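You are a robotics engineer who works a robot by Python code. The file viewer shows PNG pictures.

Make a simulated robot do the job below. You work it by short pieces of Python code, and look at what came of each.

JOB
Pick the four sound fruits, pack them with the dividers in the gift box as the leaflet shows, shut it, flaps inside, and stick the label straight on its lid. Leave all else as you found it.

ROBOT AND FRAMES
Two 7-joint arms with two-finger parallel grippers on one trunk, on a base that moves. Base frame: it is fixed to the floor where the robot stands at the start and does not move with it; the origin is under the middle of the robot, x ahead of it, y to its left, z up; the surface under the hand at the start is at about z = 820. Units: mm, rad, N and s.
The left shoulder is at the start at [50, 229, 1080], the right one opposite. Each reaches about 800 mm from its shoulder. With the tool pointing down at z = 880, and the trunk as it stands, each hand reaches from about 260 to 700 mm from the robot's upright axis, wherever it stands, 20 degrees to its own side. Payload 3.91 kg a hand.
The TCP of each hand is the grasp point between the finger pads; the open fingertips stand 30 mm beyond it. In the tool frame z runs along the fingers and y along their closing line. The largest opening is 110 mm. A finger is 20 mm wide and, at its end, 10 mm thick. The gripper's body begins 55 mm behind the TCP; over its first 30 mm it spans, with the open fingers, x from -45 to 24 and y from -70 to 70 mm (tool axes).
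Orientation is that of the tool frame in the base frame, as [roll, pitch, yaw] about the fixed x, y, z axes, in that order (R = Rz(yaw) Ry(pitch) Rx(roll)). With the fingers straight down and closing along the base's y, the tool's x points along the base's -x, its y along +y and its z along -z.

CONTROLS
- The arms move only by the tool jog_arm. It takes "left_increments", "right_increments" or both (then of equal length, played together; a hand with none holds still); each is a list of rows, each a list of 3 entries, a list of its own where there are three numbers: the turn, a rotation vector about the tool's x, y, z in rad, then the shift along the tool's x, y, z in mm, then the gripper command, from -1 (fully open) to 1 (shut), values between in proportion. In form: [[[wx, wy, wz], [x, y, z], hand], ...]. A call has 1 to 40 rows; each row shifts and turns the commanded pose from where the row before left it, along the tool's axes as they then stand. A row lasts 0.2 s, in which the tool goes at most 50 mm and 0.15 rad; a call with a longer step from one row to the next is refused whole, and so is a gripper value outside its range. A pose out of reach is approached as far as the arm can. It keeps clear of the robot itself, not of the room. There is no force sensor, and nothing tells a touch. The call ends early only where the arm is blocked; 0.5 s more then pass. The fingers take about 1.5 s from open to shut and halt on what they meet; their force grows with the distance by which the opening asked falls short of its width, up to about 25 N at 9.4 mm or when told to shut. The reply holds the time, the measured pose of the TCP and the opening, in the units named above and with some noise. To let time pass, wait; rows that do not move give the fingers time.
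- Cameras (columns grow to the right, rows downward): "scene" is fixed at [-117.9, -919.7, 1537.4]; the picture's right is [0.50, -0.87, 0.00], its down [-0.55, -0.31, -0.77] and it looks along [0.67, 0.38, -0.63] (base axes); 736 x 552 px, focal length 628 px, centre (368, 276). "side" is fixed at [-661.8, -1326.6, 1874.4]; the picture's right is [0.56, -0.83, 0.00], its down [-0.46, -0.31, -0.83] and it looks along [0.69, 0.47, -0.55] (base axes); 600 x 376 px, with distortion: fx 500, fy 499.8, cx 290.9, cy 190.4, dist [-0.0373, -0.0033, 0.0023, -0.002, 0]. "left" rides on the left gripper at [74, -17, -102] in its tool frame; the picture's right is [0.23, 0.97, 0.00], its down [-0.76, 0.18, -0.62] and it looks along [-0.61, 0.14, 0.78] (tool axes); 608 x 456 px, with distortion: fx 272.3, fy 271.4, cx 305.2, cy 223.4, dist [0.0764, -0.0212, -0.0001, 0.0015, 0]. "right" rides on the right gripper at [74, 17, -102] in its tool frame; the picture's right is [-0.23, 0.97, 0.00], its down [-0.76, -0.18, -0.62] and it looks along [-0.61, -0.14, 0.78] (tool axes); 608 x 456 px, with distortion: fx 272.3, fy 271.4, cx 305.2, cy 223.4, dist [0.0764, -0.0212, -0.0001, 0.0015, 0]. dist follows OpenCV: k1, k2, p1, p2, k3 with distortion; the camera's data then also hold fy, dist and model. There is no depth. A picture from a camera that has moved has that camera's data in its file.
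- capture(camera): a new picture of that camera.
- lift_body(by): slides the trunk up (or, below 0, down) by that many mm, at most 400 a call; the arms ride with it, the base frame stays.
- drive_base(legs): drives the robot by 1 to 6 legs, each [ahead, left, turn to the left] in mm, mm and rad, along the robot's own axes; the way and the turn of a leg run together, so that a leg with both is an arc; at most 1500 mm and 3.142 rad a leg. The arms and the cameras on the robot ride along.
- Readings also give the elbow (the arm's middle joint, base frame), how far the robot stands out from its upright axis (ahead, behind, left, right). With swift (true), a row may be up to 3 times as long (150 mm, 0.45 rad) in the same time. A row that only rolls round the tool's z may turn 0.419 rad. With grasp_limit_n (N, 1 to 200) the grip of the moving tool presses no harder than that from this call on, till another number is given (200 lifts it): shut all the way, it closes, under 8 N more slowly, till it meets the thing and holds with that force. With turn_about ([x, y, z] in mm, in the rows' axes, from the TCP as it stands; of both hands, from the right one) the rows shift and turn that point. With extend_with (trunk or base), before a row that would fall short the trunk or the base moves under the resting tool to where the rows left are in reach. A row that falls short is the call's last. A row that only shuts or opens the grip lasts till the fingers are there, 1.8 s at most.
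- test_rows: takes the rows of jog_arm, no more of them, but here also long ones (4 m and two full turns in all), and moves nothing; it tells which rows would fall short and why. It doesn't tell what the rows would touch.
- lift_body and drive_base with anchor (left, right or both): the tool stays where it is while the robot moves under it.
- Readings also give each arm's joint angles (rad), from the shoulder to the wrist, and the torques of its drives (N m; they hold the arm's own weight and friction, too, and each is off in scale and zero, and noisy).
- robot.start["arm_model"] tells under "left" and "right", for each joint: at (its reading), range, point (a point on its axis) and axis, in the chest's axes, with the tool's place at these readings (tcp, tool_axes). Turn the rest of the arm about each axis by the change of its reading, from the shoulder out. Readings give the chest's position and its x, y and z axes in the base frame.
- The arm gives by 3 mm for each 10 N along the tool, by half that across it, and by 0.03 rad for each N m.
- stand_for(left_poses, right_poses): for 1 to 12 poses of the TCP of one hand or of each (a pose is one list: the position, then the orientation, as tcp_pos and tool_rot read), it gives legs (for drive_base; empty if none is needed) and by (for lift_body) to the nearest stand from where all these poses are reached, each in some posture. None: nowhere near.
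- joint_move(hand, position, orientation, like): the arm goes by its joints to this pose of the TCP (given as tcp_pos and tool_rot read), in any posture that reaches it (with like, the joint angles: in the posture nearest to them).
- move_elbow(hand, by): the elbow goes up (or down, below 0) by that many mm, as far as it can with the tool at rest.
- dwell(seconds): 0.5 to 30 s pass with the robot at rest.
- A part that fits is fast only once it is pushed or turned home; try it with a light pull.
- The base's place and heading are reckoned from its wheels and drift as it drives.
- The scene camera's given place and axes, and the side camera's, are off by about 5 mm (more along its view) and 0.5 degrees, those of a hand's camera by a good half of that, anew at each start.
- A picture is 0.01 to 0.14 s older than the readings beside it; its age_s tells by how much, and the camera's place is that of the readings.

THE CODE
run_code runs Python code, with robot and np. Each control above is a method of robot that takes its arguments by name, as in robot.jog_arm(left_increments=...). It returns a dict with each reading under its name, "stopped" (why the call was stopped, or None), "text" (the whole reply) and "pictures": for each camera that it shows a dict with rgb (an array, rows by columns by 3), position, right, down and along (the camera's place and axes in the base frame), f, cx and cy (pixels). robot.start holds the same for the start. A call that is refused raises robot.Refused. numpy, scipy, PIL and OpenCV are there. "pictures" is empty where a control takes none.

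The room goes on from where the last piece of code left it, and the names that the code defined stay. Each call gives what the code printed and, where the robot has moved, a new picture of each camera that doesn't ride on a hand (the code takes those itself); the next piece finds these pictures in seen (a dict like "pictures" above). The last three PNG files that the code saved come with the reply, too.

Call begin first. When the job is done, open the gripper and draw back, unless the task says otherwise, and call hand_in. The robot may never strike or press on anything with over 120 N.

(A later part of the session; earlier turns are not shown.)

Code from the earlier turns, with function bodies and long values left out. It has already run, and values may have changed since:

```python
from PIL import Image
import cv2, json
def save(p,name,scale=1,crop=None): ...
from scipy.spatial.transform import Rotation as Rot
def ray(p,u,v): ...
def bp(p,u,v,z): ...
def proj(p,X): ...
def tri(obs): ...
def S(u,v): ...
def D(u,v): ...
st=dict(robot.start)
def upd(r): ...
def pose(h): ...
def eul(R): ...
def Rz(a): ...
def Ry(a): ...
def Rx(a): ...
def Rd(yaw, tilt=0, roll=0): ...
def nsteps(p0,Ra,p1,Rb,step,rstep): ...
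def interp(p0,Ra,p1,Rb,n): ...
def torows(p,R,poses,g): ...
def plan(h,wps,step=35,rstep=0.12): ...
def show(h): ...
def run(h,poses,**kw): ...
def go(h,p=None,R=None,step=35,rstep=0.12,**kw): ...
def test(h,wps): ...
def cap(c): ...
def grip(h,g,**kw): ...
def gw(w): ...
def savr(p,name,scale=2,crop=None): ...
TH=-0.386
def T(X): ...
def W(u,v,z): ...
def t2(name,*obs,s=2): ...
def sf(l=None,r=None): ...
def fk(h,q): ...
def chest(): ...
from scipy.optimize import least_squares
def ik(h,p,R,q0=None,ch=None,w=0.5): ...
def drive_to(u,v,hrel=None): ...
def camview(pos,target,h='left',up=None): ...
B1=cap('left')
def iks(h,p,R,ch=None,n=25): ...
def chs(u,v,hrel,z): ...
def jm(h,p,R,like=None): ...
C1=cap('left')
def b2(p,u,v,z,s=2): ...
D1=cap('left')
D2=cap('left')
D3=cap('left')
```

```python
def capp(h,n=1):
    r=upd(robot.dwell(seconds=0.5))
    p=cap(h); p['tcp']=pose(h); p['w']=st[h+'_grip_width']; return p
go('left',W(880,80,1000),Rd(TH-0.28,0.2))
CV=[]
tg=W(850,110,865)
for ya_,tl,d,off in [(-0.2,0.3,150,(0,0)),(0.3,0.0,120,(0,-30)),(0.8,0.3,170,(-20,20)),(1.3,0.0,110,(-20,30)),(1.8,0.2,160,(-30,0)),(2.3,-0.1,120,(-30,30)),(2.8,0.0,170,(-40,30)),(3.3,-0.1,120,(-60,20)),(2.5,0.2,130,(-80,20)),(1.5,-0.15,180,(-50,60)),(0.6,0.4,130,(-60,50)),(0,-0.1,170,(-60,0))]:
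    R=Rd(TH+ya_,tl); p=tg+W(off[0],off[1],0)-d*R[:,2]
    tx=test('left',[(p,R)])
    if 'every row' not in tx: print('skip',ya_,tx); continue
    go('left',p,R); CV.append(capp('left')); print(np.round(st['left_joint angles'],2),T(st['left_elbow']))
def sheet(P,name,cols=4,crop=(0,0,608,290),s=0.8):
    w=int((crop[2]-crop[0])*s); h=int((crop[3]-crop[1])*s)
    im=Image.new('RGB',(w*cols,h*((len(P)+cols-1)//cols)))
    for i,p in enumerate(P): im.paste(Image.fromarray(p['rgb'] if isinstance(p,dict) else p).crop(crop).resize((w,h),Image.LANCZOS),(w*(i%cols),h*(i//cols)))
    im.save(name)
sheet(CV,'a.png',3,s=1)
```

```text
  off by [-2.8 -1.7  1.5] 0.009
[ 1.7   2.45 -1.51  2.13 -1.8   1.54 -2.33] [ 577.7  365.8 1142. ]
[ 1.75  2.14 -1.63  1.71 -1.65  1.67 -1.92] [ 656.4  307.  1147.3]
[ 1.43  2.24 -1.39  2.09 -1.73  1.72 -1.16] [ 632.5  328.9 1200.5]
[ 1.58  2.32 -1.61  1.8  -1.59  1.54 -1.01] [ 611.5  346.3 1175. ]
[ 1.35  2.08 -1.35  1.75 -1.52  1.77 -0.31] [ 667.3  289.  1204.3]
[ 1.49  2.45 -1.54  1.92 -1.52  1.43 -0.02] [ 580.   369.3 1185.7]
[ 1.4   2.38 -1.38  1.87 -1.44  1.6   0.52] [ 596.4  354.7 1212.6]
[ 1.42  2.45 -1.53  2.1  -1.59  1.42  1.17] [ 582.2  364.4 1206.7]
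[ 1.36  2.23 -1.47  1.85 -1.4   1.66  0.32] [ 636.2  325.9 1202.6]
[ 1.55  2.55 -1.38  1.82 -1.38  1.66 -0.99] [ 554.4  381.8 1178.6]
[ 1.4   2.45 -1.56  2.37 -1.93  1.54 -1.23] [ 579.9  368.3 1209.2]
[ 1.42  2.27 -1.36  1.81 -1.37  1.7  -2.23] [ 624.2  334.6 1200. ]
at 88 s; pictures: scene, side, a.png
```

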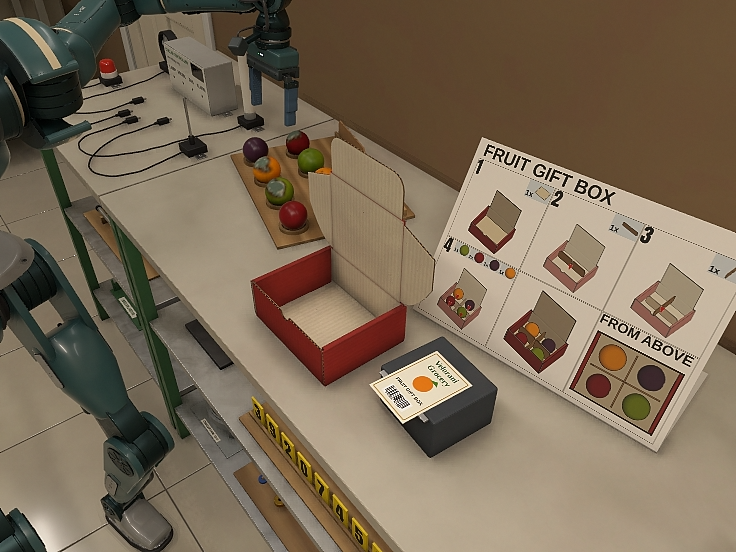

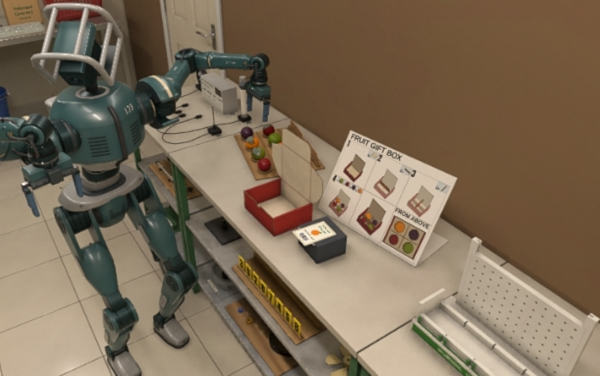

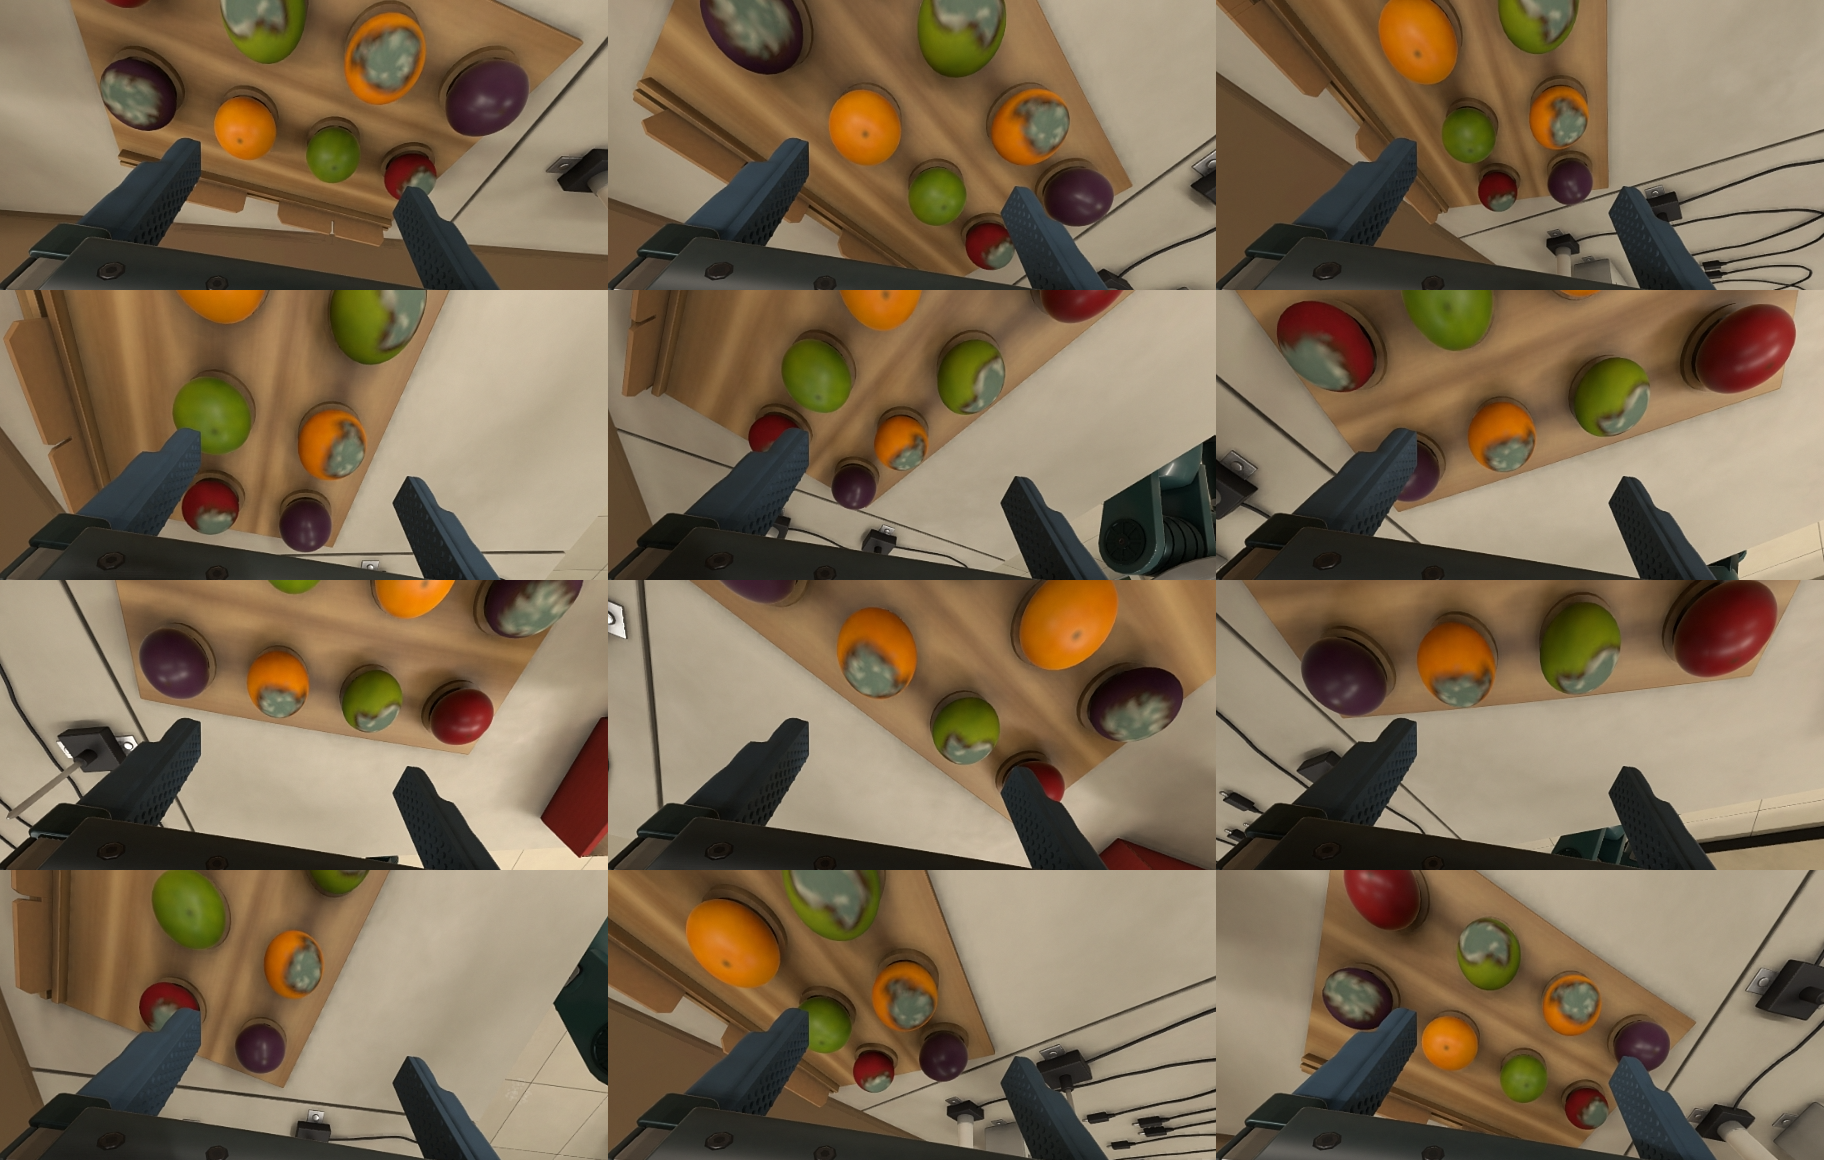

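```python
from scipy.ndimage import map_coordinates, gaussian_filter
def camR(p): return np.stack([p['right'],p['down'],p['along']],1)
# nominal mount in the tool frame
Ms=[(p['tcp'][1].T@(p['position']-p['tcp'][0]), p['tcp'][1].T@camR(p)) for p in CV]
print(np.array([m[0] for m in Ms]).round(1)); 
MT={'left':np.mean([m[0] for m in Ms],0)}; MR={'left':Rot.from_matrix(np.array([m[1] for m in Ms])).mean().as_matrix()}
print(MT,MR)
CAL={'left':np.zeros(6),'right':np.zeros(6)}
def cal(p,h='left',x=None):
    x=CAL[h] if x is None else x
    q=dict(p); Rc=camR(p); Rt=Rc@MR[h].T
    q['position']=np.array(p['position'])+Rt@x[:3]
    Rn=Rt@Rot.from_rotvec(x[3:]).as_matrix()@MR[h]
    q['right'],q['down'],q['along']=Rn[:,0],Rn[:,1],Rn[:,2]; return q
def und(p,uv):
    K=np.array([[p['f'],0,p['cx']],[0,p.get('fy',p['f']),p['cy']],[0,0,1]])
    xy=cv2.undistortPoints(np.array(uv,float).reshape(-1,1,2),K,np.array(p.get('dist',np.zeros(5)),float))[:,0]
    d=np.c_[xy,np.ones(len(xy))]; return d/np.linalg.norm(d,axis=1)[:,None]
def outline(p,c,r,n=48):
    o=np.array(p['position']); a=c-o; D=np.linalg.norm(a); a/=D
    e1=np.cross(a,[0.3,0.9,0.1]); e1/=np.linalg.norm(e1); e2=np.cross(a,e1); s=r/D
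    t=np.linspace(0,2*np.pi,n,endpoint=False)
    d=np.sqrt(1-s*s)*a+s*(np.cos(t)[:,None]*e1+np.sin(t)[:,None]*e2)
    if (d@np.array(p['along'])).min()<0.45: return None
    return proj(p,o+200*d)
gm=np.zeros((456,608),np.uint8)
cv2.fillPoly(gm,[np.array([[0,262],[55,218],[135,155],[182,132],[206,136],[206,182],[168,240],[415,280],[388,213],[408,181],[426,183],[460,220],[505,292],[608,310],[608,456],[0,456]])],1)
def edges_sph(p,c,r,span=6):
    uv=outline(p,c,r)
    if uv is None: return np.zeros((0,2))
    if 'lab' not in p: p['lab']=gaussian_filter(cv2.cvtColor(p['rgb'],cv2.COLOR_RGB2LAB).astype(float)*[0.5,1,1],(0.6,0.6,0))
    cc=uv.mean(0); out=[]
    for q in uv:
        n=(q-cc)/np.linalg.norm(q-cc); s=np.arange(-span,span+.01,.25); P=q+s[:,None]*n
        if P[:,0].min()<1 or P[:,0].max()>606 or P[:,1].min()<1 or P[:,1].max()>454: continue
        if gm[P[:,1].astype(int),P[:,0].astype(int)].any(): continue
        V=np.stack([map_coordinates(p['lab'][...,k],[P[:,1],P[:,0]],order=1) for k in range(3)],1)
        g=np.linalg.norm(V[4:]-V[:-4],axis=1); i=g.argmax()
        if g[i]>5 and 0<i<len(g)-1: out.append(P[i+2])
    return np.array(out).reshape(-1,2)
FR={'red':[W(742,-5,860),28.],'plum':[W(820,264,860),27.],'green':[W(884,149,861),27.],'orange':[W(858,60,861),28.],'bred':[W(912,238,859),27.],'borange':[W(793,175,861),28.],'bgreen':[W(768,85,861),28.],'bplum':[W(834,-31,860),27.]}
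names=list(FR); xc=np.zeros(6)
for it,span in enumerate([8,5,3,2.5]):
    obs=[]
    for p in CV:
        pc=cal(p,x=xc)
        for j,n in enumerate(names):
            e=edges_sph(pc,FR[n][0],FR[n][1],span)
            if 'lab' in pc: p['lab']=pc['lab']
            if len(e)>12: obs.append((p,j,und(p,e)))
    def res(z):
        out=[]
        for p,j,d in obs:
            q=cal(p,x=z[:6]*[1,1,1,.01,.01,.01]); a=z[6+4*j:9+4*j]-q['position']; D=np.linalg.norm(a)
            out.append((np.arccos(np.clip((d@camR(q).T)@a/D,-1,1))-np.arcsin(z[9+4*j]/D))*272)
        return np.concatenate(out+[z[:6]/[3,3,3,.5,.5,.5]])
    z0=np.r_[xc/[1,1,1,.01,.01,.01],np.concatenate([np.r_[FR[n][0],FR[n][1]] for n in names])]
    s=least_squares(res,z0,loss='cauchy',f_scale=0.8); xc=s.x[:6]*[1,1,1,.01,.01,.01]
    for j,n in enumerate(names): FR[n]=[s.x[6+4*j:9+4*j],s.x[9+4*j]]
    print(it,len(obs),np.median(abs(s.fun)),xc[:3],np.degrees(xc[3:]))
for n in names: print(n,T(FR[n][0]),round(FR[n][1],1))
```

```text
[[  74.5  -15.3 -104.2]
 [  74.9  -16.1 -103.2]
 [  72.4  -16.3 -102.3]
 [  73.7  -18.2 -103.5]
 [  71.   -17.  -102.9]
 [  72.   -16.9 -102.8]
 [  73.   -17.8 -104.6]
 [  73.1  -16.8 -102.6]
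 [  72.   -17.1 -103.7]
 [  73.1  -15.5 -104.3]
 [  74.5  -15.1 -103.2]
 [  74.6  -17.5 -103.6]]
{'left': array([  73.225,  -16.646, -103.402])} {'left': array([[ 0.227, -0.761, -0.607],
       [ 0.974,  0.178,  0.142],
       [-0.   , -0.623,  0.782]])}
0 48 2.1475913022530033 [ 1.828 -0.6    6.71 ] [-0.296 -0.312 -0.052]
1 48 1.30803546104127 [4.359 0.22  7.741] [-0.147 -0.784 -0.123]
2 35 0.6420767606625275 [5.052 0.352 7.893] [-0.137 -0.877 -0.21 ]
3 36 0.4923194899947163 [ 5.099 -0.368  7.346] [-0.295 -0.838 -0.177]
red [736.1 -26.8 816.5] 32.8
plum [829.6 261.4 848.4] 30.3
green [895.4 143.6 850.4] 29.9
orange [875.6  51.7 837.6] 32.1
bred [927.2 232.1 849.3] 28.3
borange [790.6 172.1 866.4] 24.9
bgreen [779.   78.8 851.4] 28.4
bplum [844.3 -36.5 840.4] 28.8
at 88 s; pictures: none, as the robot has not moved
```

```python
pk={'orange':[(0,245,128),(1,257,127),(2,202,40),(10,125,73),(11,234,172),(7,461,42)],
'green':[(0,333,155),(1,329,196),(2,253,135),(3,212,126),(4,209,86),(9,189,40),(11,307,208)],
'plum':[(0,487,98),(2,354,183),(3,305,236),(4,245,197),(6,175,83),(8,128,96),(9,260,179),(10,336,186)],
'red':[(5,529,59),(6,461,136),(8,510,46)],
'bred':[(2,282,190),(3,211,216),(5,110,56),(10,266,202),(11,370,239)],
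'borange':[(0,385,58),(1,423,127),(2,343,117),(3,332,154),(5,286,147),(6,278,103),(7,269,73),(8,241,83)],
'bgreen':[(4,363,87),(5,395,106),(6,371,121),(7,357,151),(8,364,67),(11,273,85)],
'bplum':[(0,138,94),(7,527,124),(11,141,128)]}
for n in names:
    X,e=tri([(CV[i],u,v) for i,u,v in pk[n]]); print(n,T(X),e); FR[n]=[X,27.5]
xc=np.zeros(6)
for it,span in enumerate([5,4,3,2.5]):
    obs=[]
    for p in CV:
        pc=cal(p,x=xc)
        for j,n in enumerate(names):
            e=edges_sph(pc,FR[n][0],FR[n][1],span)
            if len(e)>12: obs.append((p,j,und(p,e)))
    z0=np.r_[xc/[1,1,1,.01,.01,.01],np.concatenate([np.r_[FR[n][0],FR[n][1]] for n in names])]
    s=least_squares(res,z0,loss='cauchy',f_scale=0.8); xc=s.x[:6]*[1,1,1,.01,.01,.01]
    for j,n in enumerate(names): FR[n]=[s.x[6+4*j:9+4*j],s.x[9+4*j]]
    print(it,len(obs),np.median(abs(s.fun)),xc[:3],np.degrees(xc[3:]))
for n in names: print(n,T(FR[n][0]),round(FR[n][1],1))
ims=[]
for p in CV:
    im=p['rgb'].copy(); pc=cal(p,x=xc)
    for n in names:
        uv=outline(pc,*FR[n])
        if uv is not None:
            for q in uv: cv2.circle(im,(int(round(q[0])),int(round(q[1]))),0,(0,255,255),-1)
    ims.append(im)
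sheet(ims,'a.png',3,s=1)
```

```text
red [752.  -21.6 843.4] [1.7, 1.4, 0.4]
plum [836.9 263.7 849.4] [2.2, 1.6, 0.6, 0.6, 2.1, 1.1, 2.5, 0.5]
green [906.6 140.1 849.9] [1.6, 1.1, 1.2, 1.4, 0.9, 2.2, 1.1]
orange [878.9  47.4 851.7] [1.5, 1.4, 1.4, 0.5, 1.9, 3.5]
bred [934.2 233.5 848.8] [1.7, 1.3, 1.0, 1.9, 0.7]
borange [809.1 170.3 846.4] [1.7, 3.1, 1.5, 1.9, 1.7, 2.3, 2.6, 1.2]
bgreen [782.5  75.8 848.4] [1.7, 1.3, 0.9, 0.7, 1.1, 1.3]
bplum [854.8 -50.3 844.4] [0.4, 1.5, 1.5]
code17:56: RuntimeWarning: invalid value encountered in arcsin
  out.append((np.arccos(np.clip((d@camR(q).T)@a/D,-1,1))-np.arcsin(z[9+4*j]/D))*272)
0 63 0.44171310488459803 [ 0.111  0.485 -1.904] [ 0.104 -0.161 -0.171]
1 71 0.4586321946779415 [ 0.078 -0.062 -2.902] [ 0.029 -0.148 -0.21 ]
2 72 0.41593231062276437 [ 0.043 -0.18  -3.279] [ 0.008 -0.142 -0.203]
3 71 0.38505734225706667 [-0.055 -0.191 -3.601] [ 0.008 -0.121 -0.192]
red [756.2 -14.5 857.4] 27.6
plum [835.7 260.7 856.5] 28.5
green [906.  140.6 855.2] 29.5
orange [879.5  48.9 855.9] 30.0
bred [932.2 233.1 853.7] 28.5
borange [809.  168.8 856. ] 29.7
bgreen [782.6  77.2 855.5] 29.4
bplum [853.2 -44.3 854.6] 29.6
at 88 s; pictures: a.png
```

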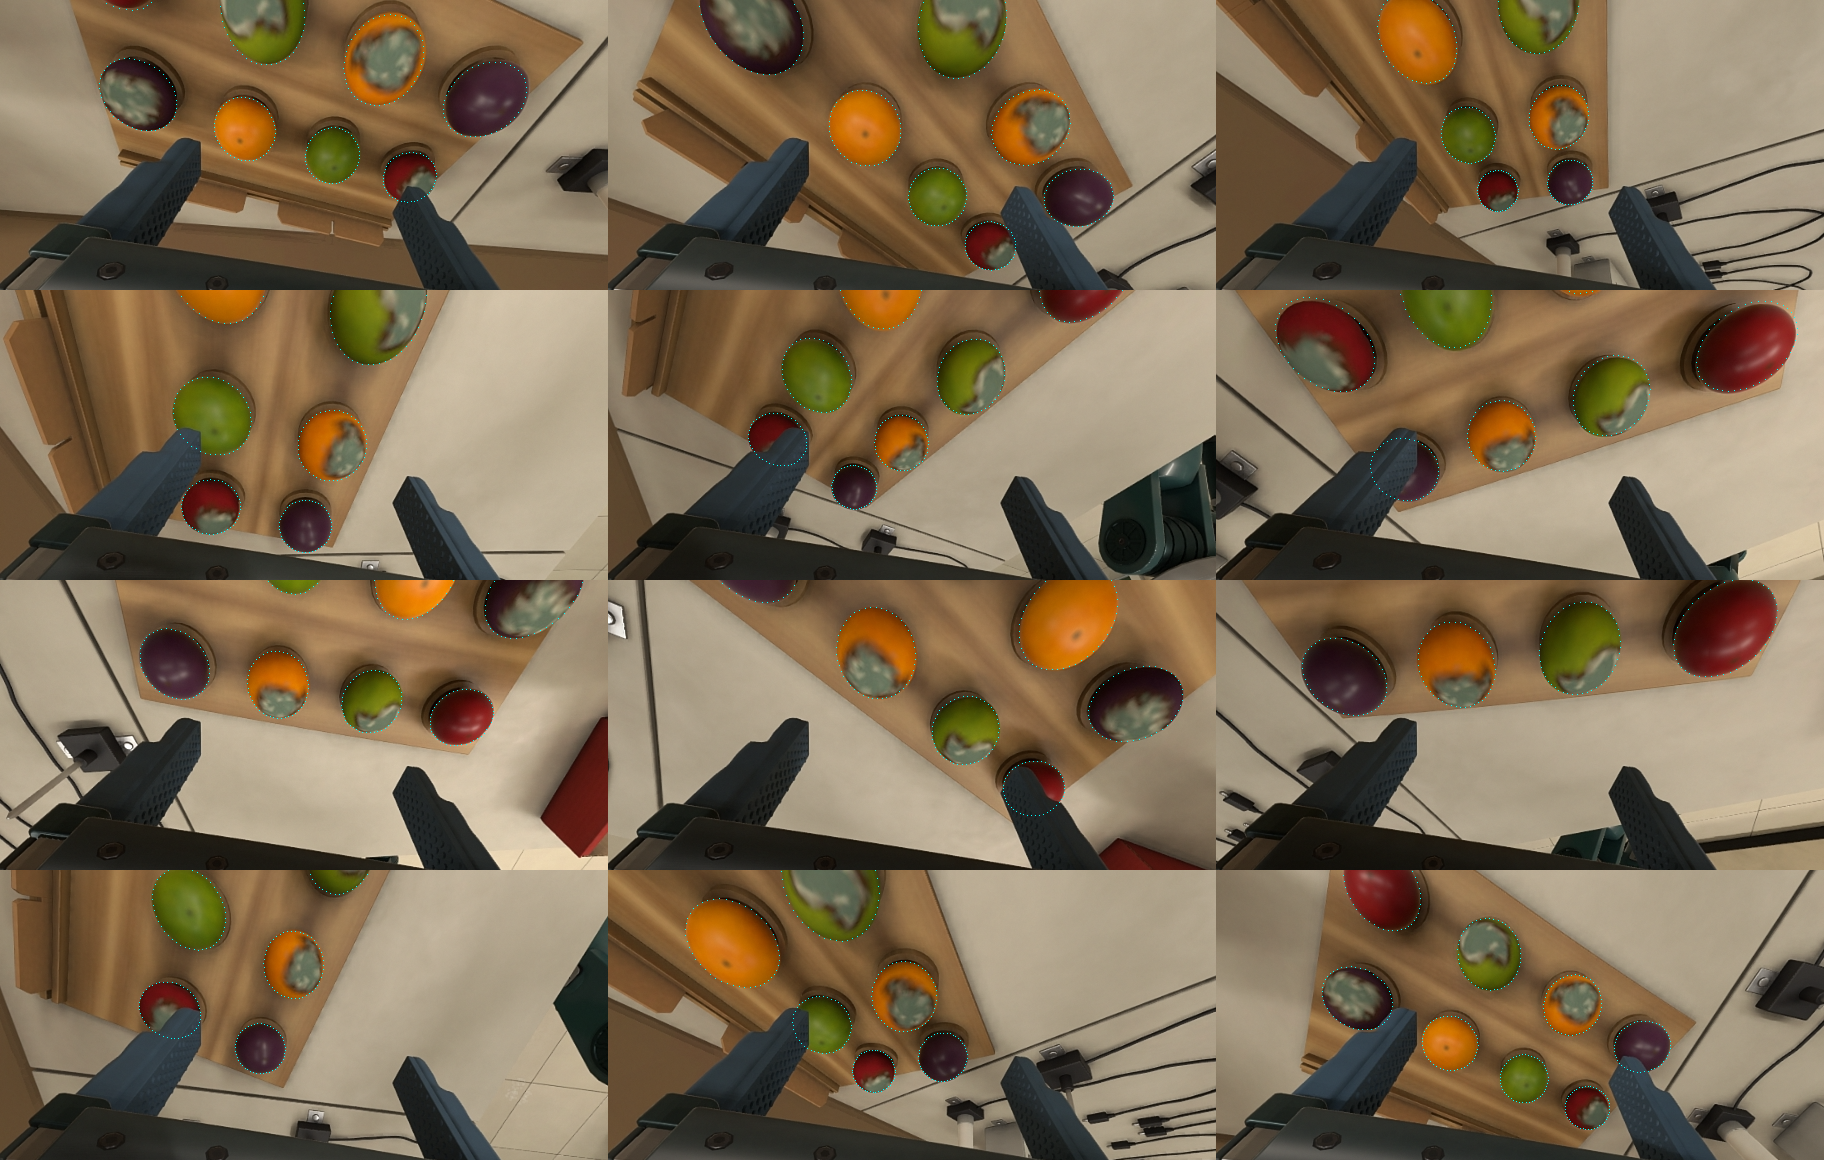

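```python
def toolcam(h='left',x=None):
    p=dict(CV[0]); p['position']=MT[h]; p['right'],p['down'],p['along']=MR[h].T; return cal(p,h,x)
def onplane(p,u,v,P0,n):
    o,d=ray(p,u,v); return o+d*((P0-o)@n)/(d@n)
MT['left']=np.array([74,-17,-102.])*0+MT['left']
for x in (np.zeros(6),xc):
    tc=toolcam(x=x)
    for (u,v),y in [((401,283),-55),((401,348),-55),((815,374),55),((786,425),55)]:
        print(onplane(tc,(u+.5)/2-.5,(v+.5)/2-.5,np.array([0,y,0]),np.array([0,1,0])).round(1))
    print()
print(CV[0]['right'],CV[0]['position'])
a=[cap('left')['position'] for i in range(5)]; print(np.array(a))
a=[]
for i in range(4):
    r=upd(robot.dwell(seconds=0.5)); print(r['left_tcp_pos'],r['left_tool_rot'],cap('left')['position'])
```

```text
[  9.6 -55.   28.6]
[ -8.3 -55.   27.8]
[10.1 55.  26.2]
[-7.9 55.  26.6]

[  9.1 -55.   24.9]
[ -8.9 -55.   24.2]
[10.  55.  22.4]
[-7.9 55.  22.7]

[ 0.349  0.935 -0.064] [ 695.9 -153.  1087.8]
[[ 723.8 -192.7 1144.2]
 [ 723.8 -192.7 1144.2]
 [ 723.8 -192.7 1144.2]
 [ 723.8 -192.7 1144.2]
 [ 723.8 -192.7 1144.2]]
[789.5, -201.1, 1033.6] [-3.136, -0.098, 2.756] [ 723.8 -192.7 1144.1]
[789.5, -201.1, 1033.6] [-3.136, -0.098, 2.756] [ 723.8 -192.7 1144.2]
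[789.5, -201.1, 1033.6] [-3.136, -0.098, 2.756] [ 723.8 -192.7 1144.2]
[789.5, -201.1, 1033.6] [-3.136, -0.098, 2.756] [ 723.8 -192.7 1144.2]
at 90 s; pictures: scene, side
```

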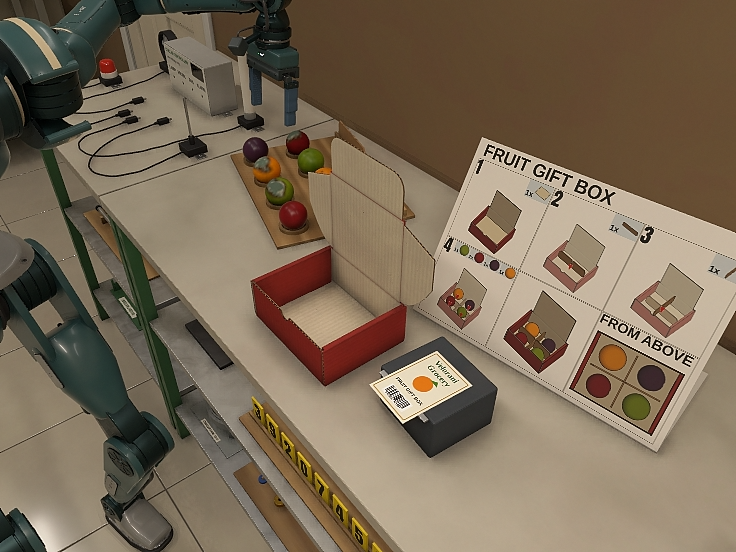

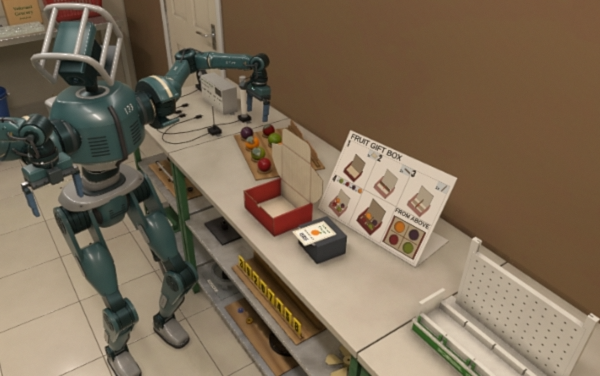

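```python
def res2(z):
    r=res(z); return np.r_[r,z[2]*100]
z0=s.x.copy(); z0[2]=0
s2=least_squares(res2,z0,loss='cauchy',f_scale=0.8); xc=s2.x[:6]*[1,1,1,.01,.01,.01]
for j,n in enumerate(names): FR[n]=[s2.x[6+4*j:9+4*j],s2.x[9+4*j]]
print(np.median(abs(s2.fun)),xc[:3],np.degrees(xc[3:]))
for n in names: print(n,T(FR[n][0]),round(FR[n][1],1))
CAL['left']=xc
def cp(p,u,v,s=4,o=(130,0),h='left'): return (cal(p,h),o[0]+(u+.5)/s-.5,o[1]+(v+.5)/s-.5)
def t3(name,*obs):
    X,e=tri(obs); print(name,'T',T(X),e); return X
def f2(p,u,v): return cp(p,u,v,2,(0,0))
a1=t3('A top right (chamfer top)',cp(D2,334,467),cp(D3,1294,675),f2(D1,640,429))
a2=t3('A right (chamfer low)',cp(D2,299,386),cp(D3,1249,610),f2(D1,629,414))
b1=t3('B top left',cp(D3,957,601),f2(D1,529,408))
b2_=t3('B left low',cp(D3,1010,568),f2(D1,543,403))
save(CV[3],'a.png',5,(0,0,200,260)); save(CV[0],'b.png',5,(100,130,420,260)); save(CV[1],'c.png',5,(0,50,320,290))
```

```text
0.38553436897865034 [-0.047 -0.187 -3.552] [ 0.008 -0.123 -0.19 ]
red [756.2 -14.5 857.4] 27.6
plum [835.7 260.6 856.5] 28.5
green [906.  140.6 855.2] 29.5
orange [879.5  48.9 855.9] 30.0
bred [932.2 233.  853.7] 28.4
borange [809.  168.8 855.9] 29.7
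bgreen [782.6  77.2 855.5] 29.4
bplum [853.1 -44.3 854.6] 29.6
A top right (chamfer top) T [1006.8   81.8  879.7] [0.4, 0.3, 0.5]
A right (chamfer low) T [1004.9   74.7  868.2] [1.4, 0.5, 1.8]
B top left T [994.5  22.4 875.9] [0.0, 0.0]
B left low T [991.8  30.3 872.6] [1.6, 1.6]
at 90 s; pictures: a.png, b.png, c.png
```

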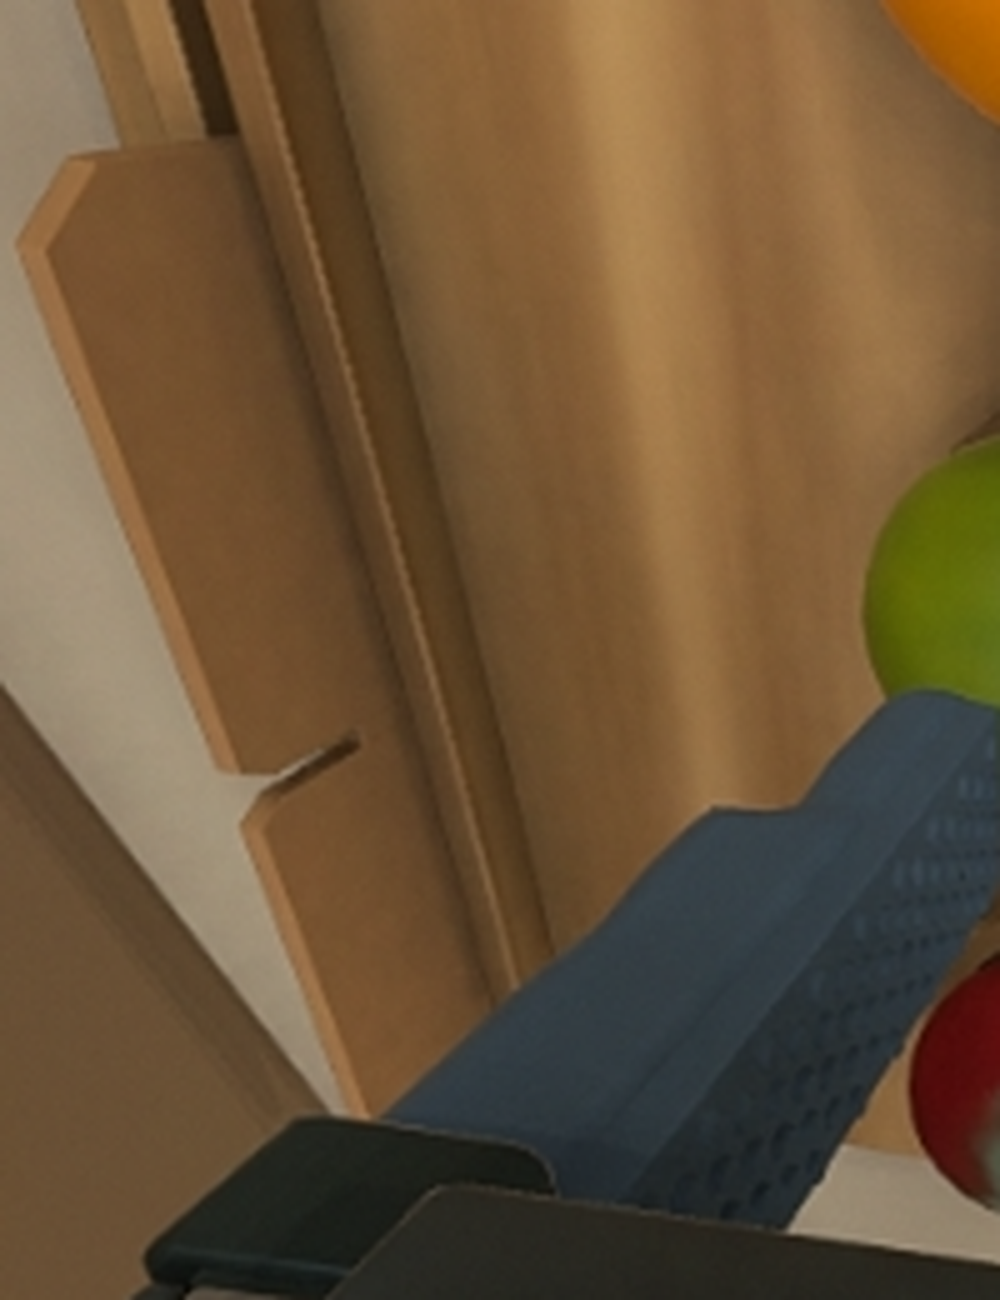

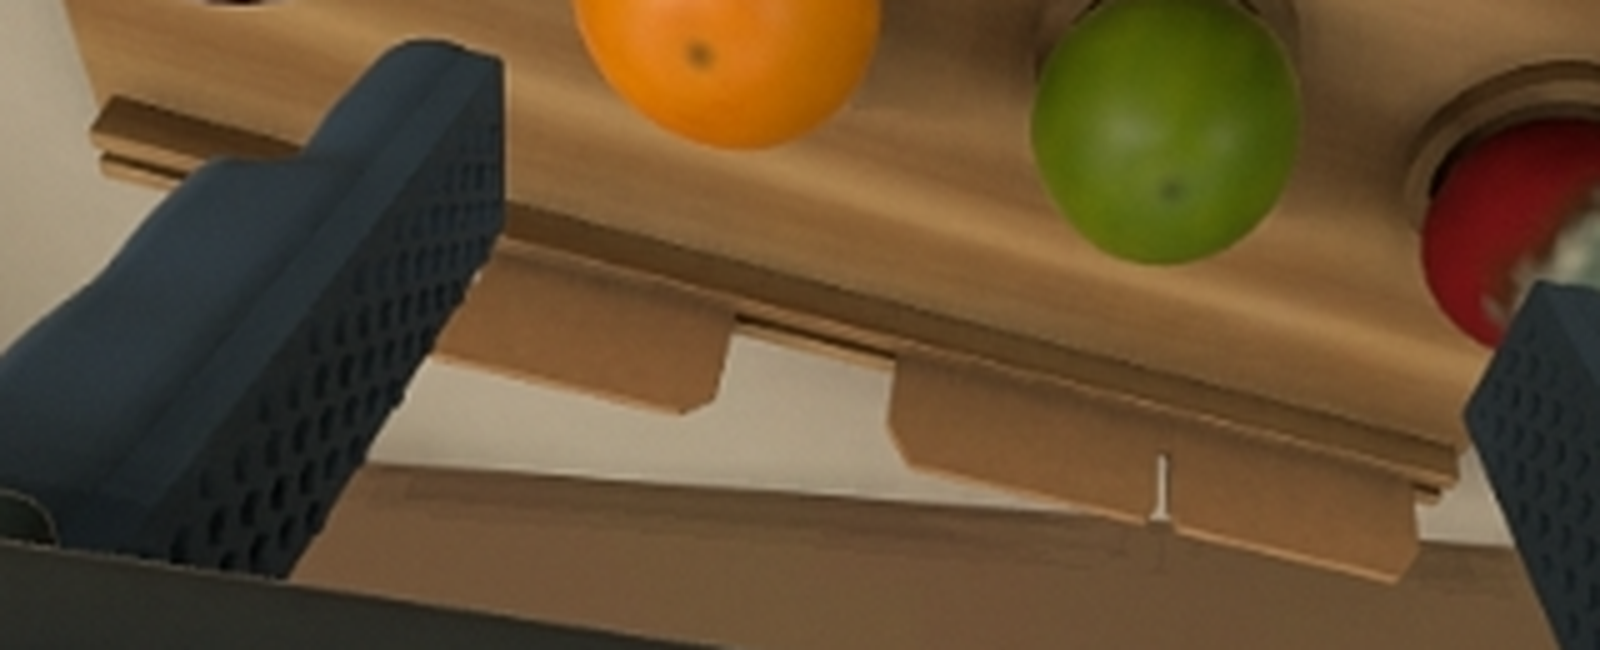

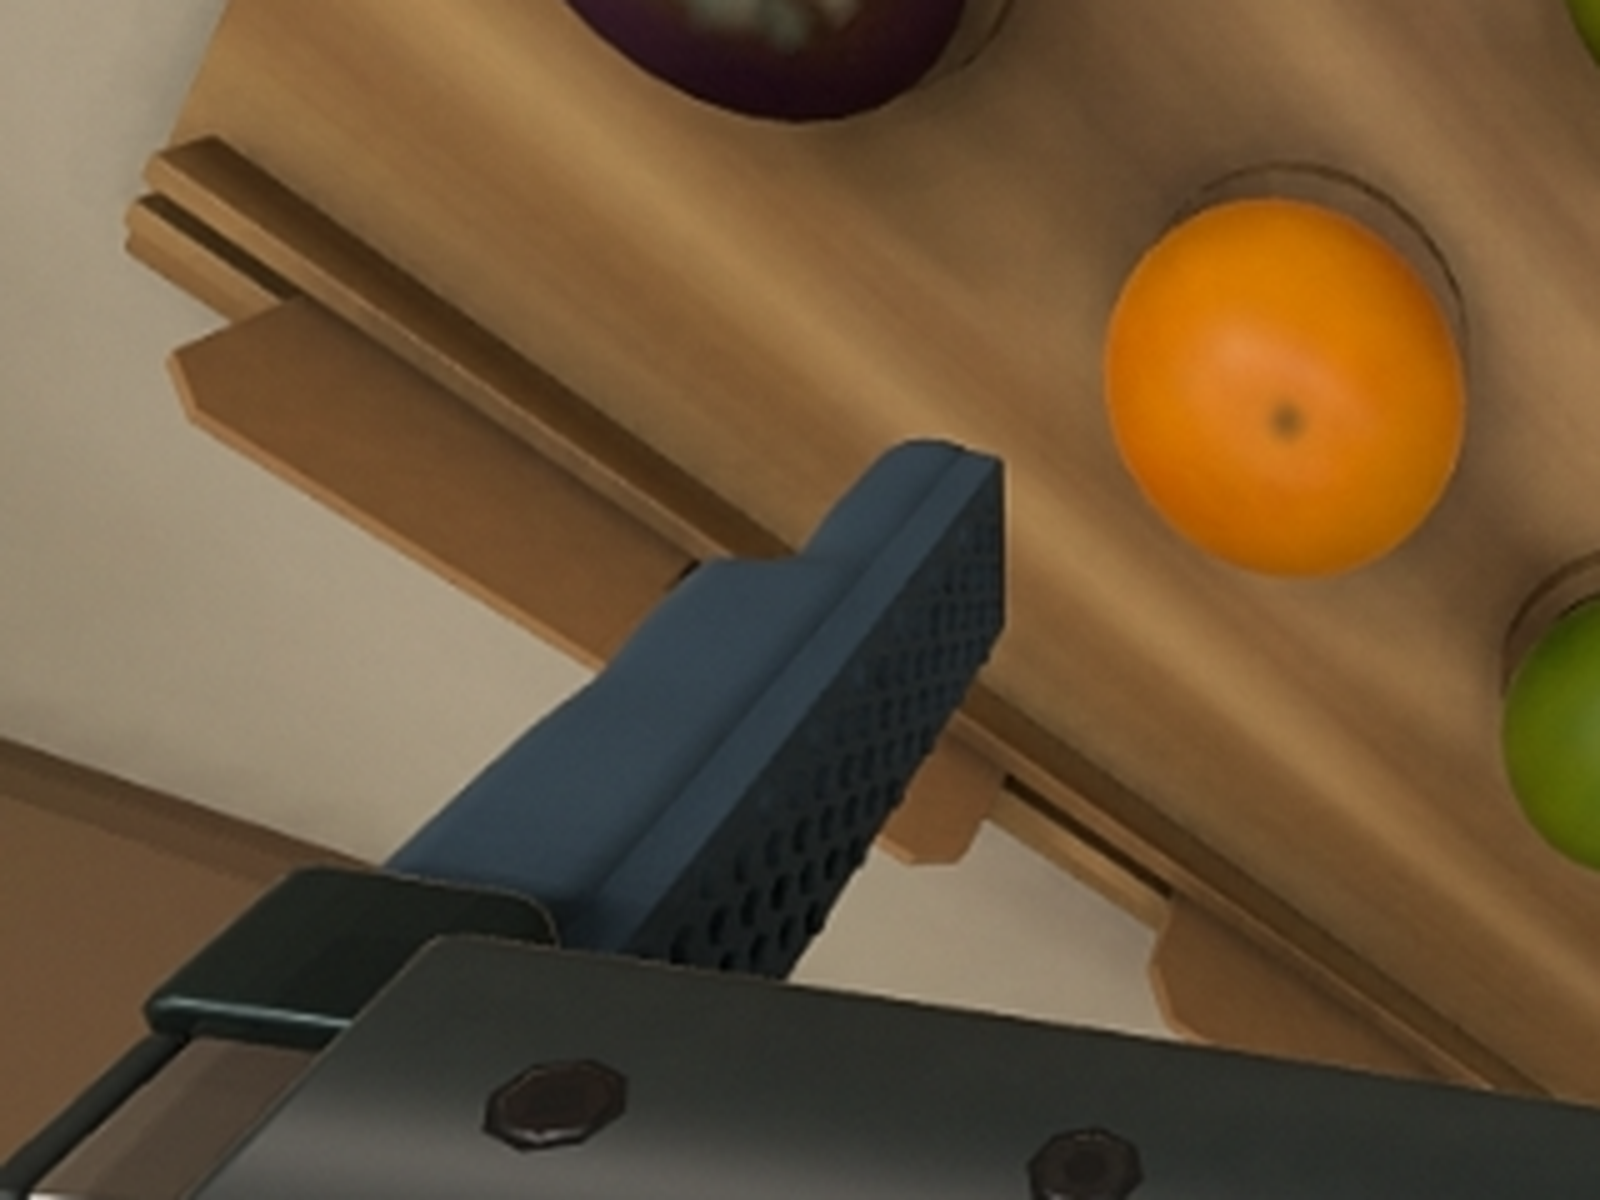

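```python
def res3(y): return res(np.r_[y[:2],0,y[2:]])
s3=least_squares(res3,np.delete(s.x,2),loss='cauchy',f_scale=0.8); zz=np.r_[s3.x[:2],0,s3.x[2:]]; xc=zz[:6]*[1,1,1,.01,.01,.01]
for j,n in enumerate(names): FR[n]=[zz[6+4*j:9+4*j],zz[9+4*j]]
print(np.median(abs(s3.fun)),s3.cost,s.cost,xc[:3],np.degrees(xc[3:]))
for n in names: print(n,T(FR[n][0]),round(FR[n][1],1))
CAL['left']=xc
v3=lambda u,v: cp(CV[3],u,v,5,(0,0)); v0=lambda u,v: cp(CV[0],u,v,5,(100,130)); v1=lambda u,v: cp(CV[1],u,v,5,(0,50))
# corners on the front face
a1=t3('A top right',cp(D2,334,463),cp(D3,1296,672),v3(47,251),v0(912,459))
a2=t3('A right low',cp(D2,299,386),cp(D3,1251,610),v3(97,163),v0(889,420))
a3=t3('A slot right top',cp(D2,753,564),v3(236,769),v0(1145,518))
a4=t3('A slot left top',cp(D2,808,577),v3(258,823),v0(1178,526))
a5=t3('A top left',cp(D2,1181,655),v0(1396,577))
a6=t3('A slot bottom',cp(D2,795,446),v3(357,739))
b1=t3('B top left',cp(D3,960,598),v0(684,408))
b3=t3('B top right',cp(D3,241,428),v1(197,412))
b4=t3('B right low',cp(D3,195,363),v1(176,353))
t3('rail foot R',cp(D3,98,83),v1(215,137),v0(116,96))
t3('rail top R',cp(D3,72,143),v1(150,157),v0(91,129))
t3('rail foot L',cp(D2,1302,433),v0(1455,448))
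```

```text
0.41822574775267296 328.46716984723673 305.5474098077394 [0.506 0.07  0.   ] [-0.004 -0.301 -0.037]
red [756.  -13.5 855.7] 27.4
plum [835.8 259.6 855.3] 28.4
green [905.3 140.  854.2] 29.3
orange [878.9  49.3 854.4] 29.8
bred [931.7 231.8 852.7] 28.1
borange [809.2 168.5 854.5] 29.5
bgreen [782.8  77.6 854. ] 29.1
bplum [852.6 -43.3 853.1] 29.4
A top right T [1008.    82.5  876.2] [1.0, 0.8, 0.4, 1.4]
A right low T [1005.7   74.9  864.7] [0.7, 1.2, 0.3, 1.1]
A slot right top T [1026.8  148.6  877.3] [0.6, 0.2, 0.8]
A slot left top T [1030.  158.  877.] [0.8, 0.5, 1.0]
A top left T [1065.1  229.6  866.9] [0.7, 0.7]
A slot bottom T [1026.5  153.3  854.1] [0.6, 0.6]
B top left T [996.1  22.5 872.3] [0.3, 0.3]
B top right T [956.5 -89.9 878.3] [0.3, 0.3]
B right low T [ 957.2 -100.5  865.9] [0.1, 0.1]
rail foot R T [ 943.8 -119.7  825.5] [0.3, 0.4, 0.7]
rail top R T [ 946.3 -122.5  835.4] [0.4, 0.1, 0.4]
rail foot L T [1052.4  248.3  825.1] [1.0, 1.0]
at 90 s; pictures: none, as the robot has not moved
```

```python
go('left',W(700,50,1100),Rd(TH,0.1))
go('left',W(600,-60,1150),Rd(TH-0.6,0.5)); E1=capp('left'); show('left')
go('left',W(560,-280,1150),Rd(TH,0.45)); E2=capp('left'); show('left')
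go('left',W(580,-400,1150),Rd(TH+0.6,0.35)); E3=capp('left'); show('left');print(T(st['left_elbow']))
save(E1,'a.png',2.5,(0,0,608,310));save(E2,'b.png',2.5,(0,0,608,310));save(E3,'c.png',2.5,(0,0,608,310))
```

```text
off by [ 43.   20.  -14.9] 0.232
left pos [ 576.6 -261.5 1135.1] z [ 0.237 -0.275 -0.932] y [ 0.711  0.703 -0.027] w 110.1 q [ 1.25  2.04 -0.63  2.52 -1.32  1.76 -1.64] chest 1174.9
left pos [ 414.4 -471.  1150.4] z [ 0.404 -0.162 -0.9  ] y [0.375 0.927 0.001] w 110.1 q [-0.66  2.5   0.84  1.78 -1.27  1.64 -0.96] chest 1171.3
  off by [11.4 46.  -0.7] 0.228
left pos [ 397.9 -543.3 1149.1] z [ 0.375 -0.016 -0.927] y [ 0.015  1.    -0.011] w 110.1 q [-1.14  2.56  1.37  1.29 -1.52  1.98 -0.8 ] chest 1171.4
[ 627.1 -105.4 1278.9]
at 98 s; pictures: scene, side, a.png, b.png, c.png
```

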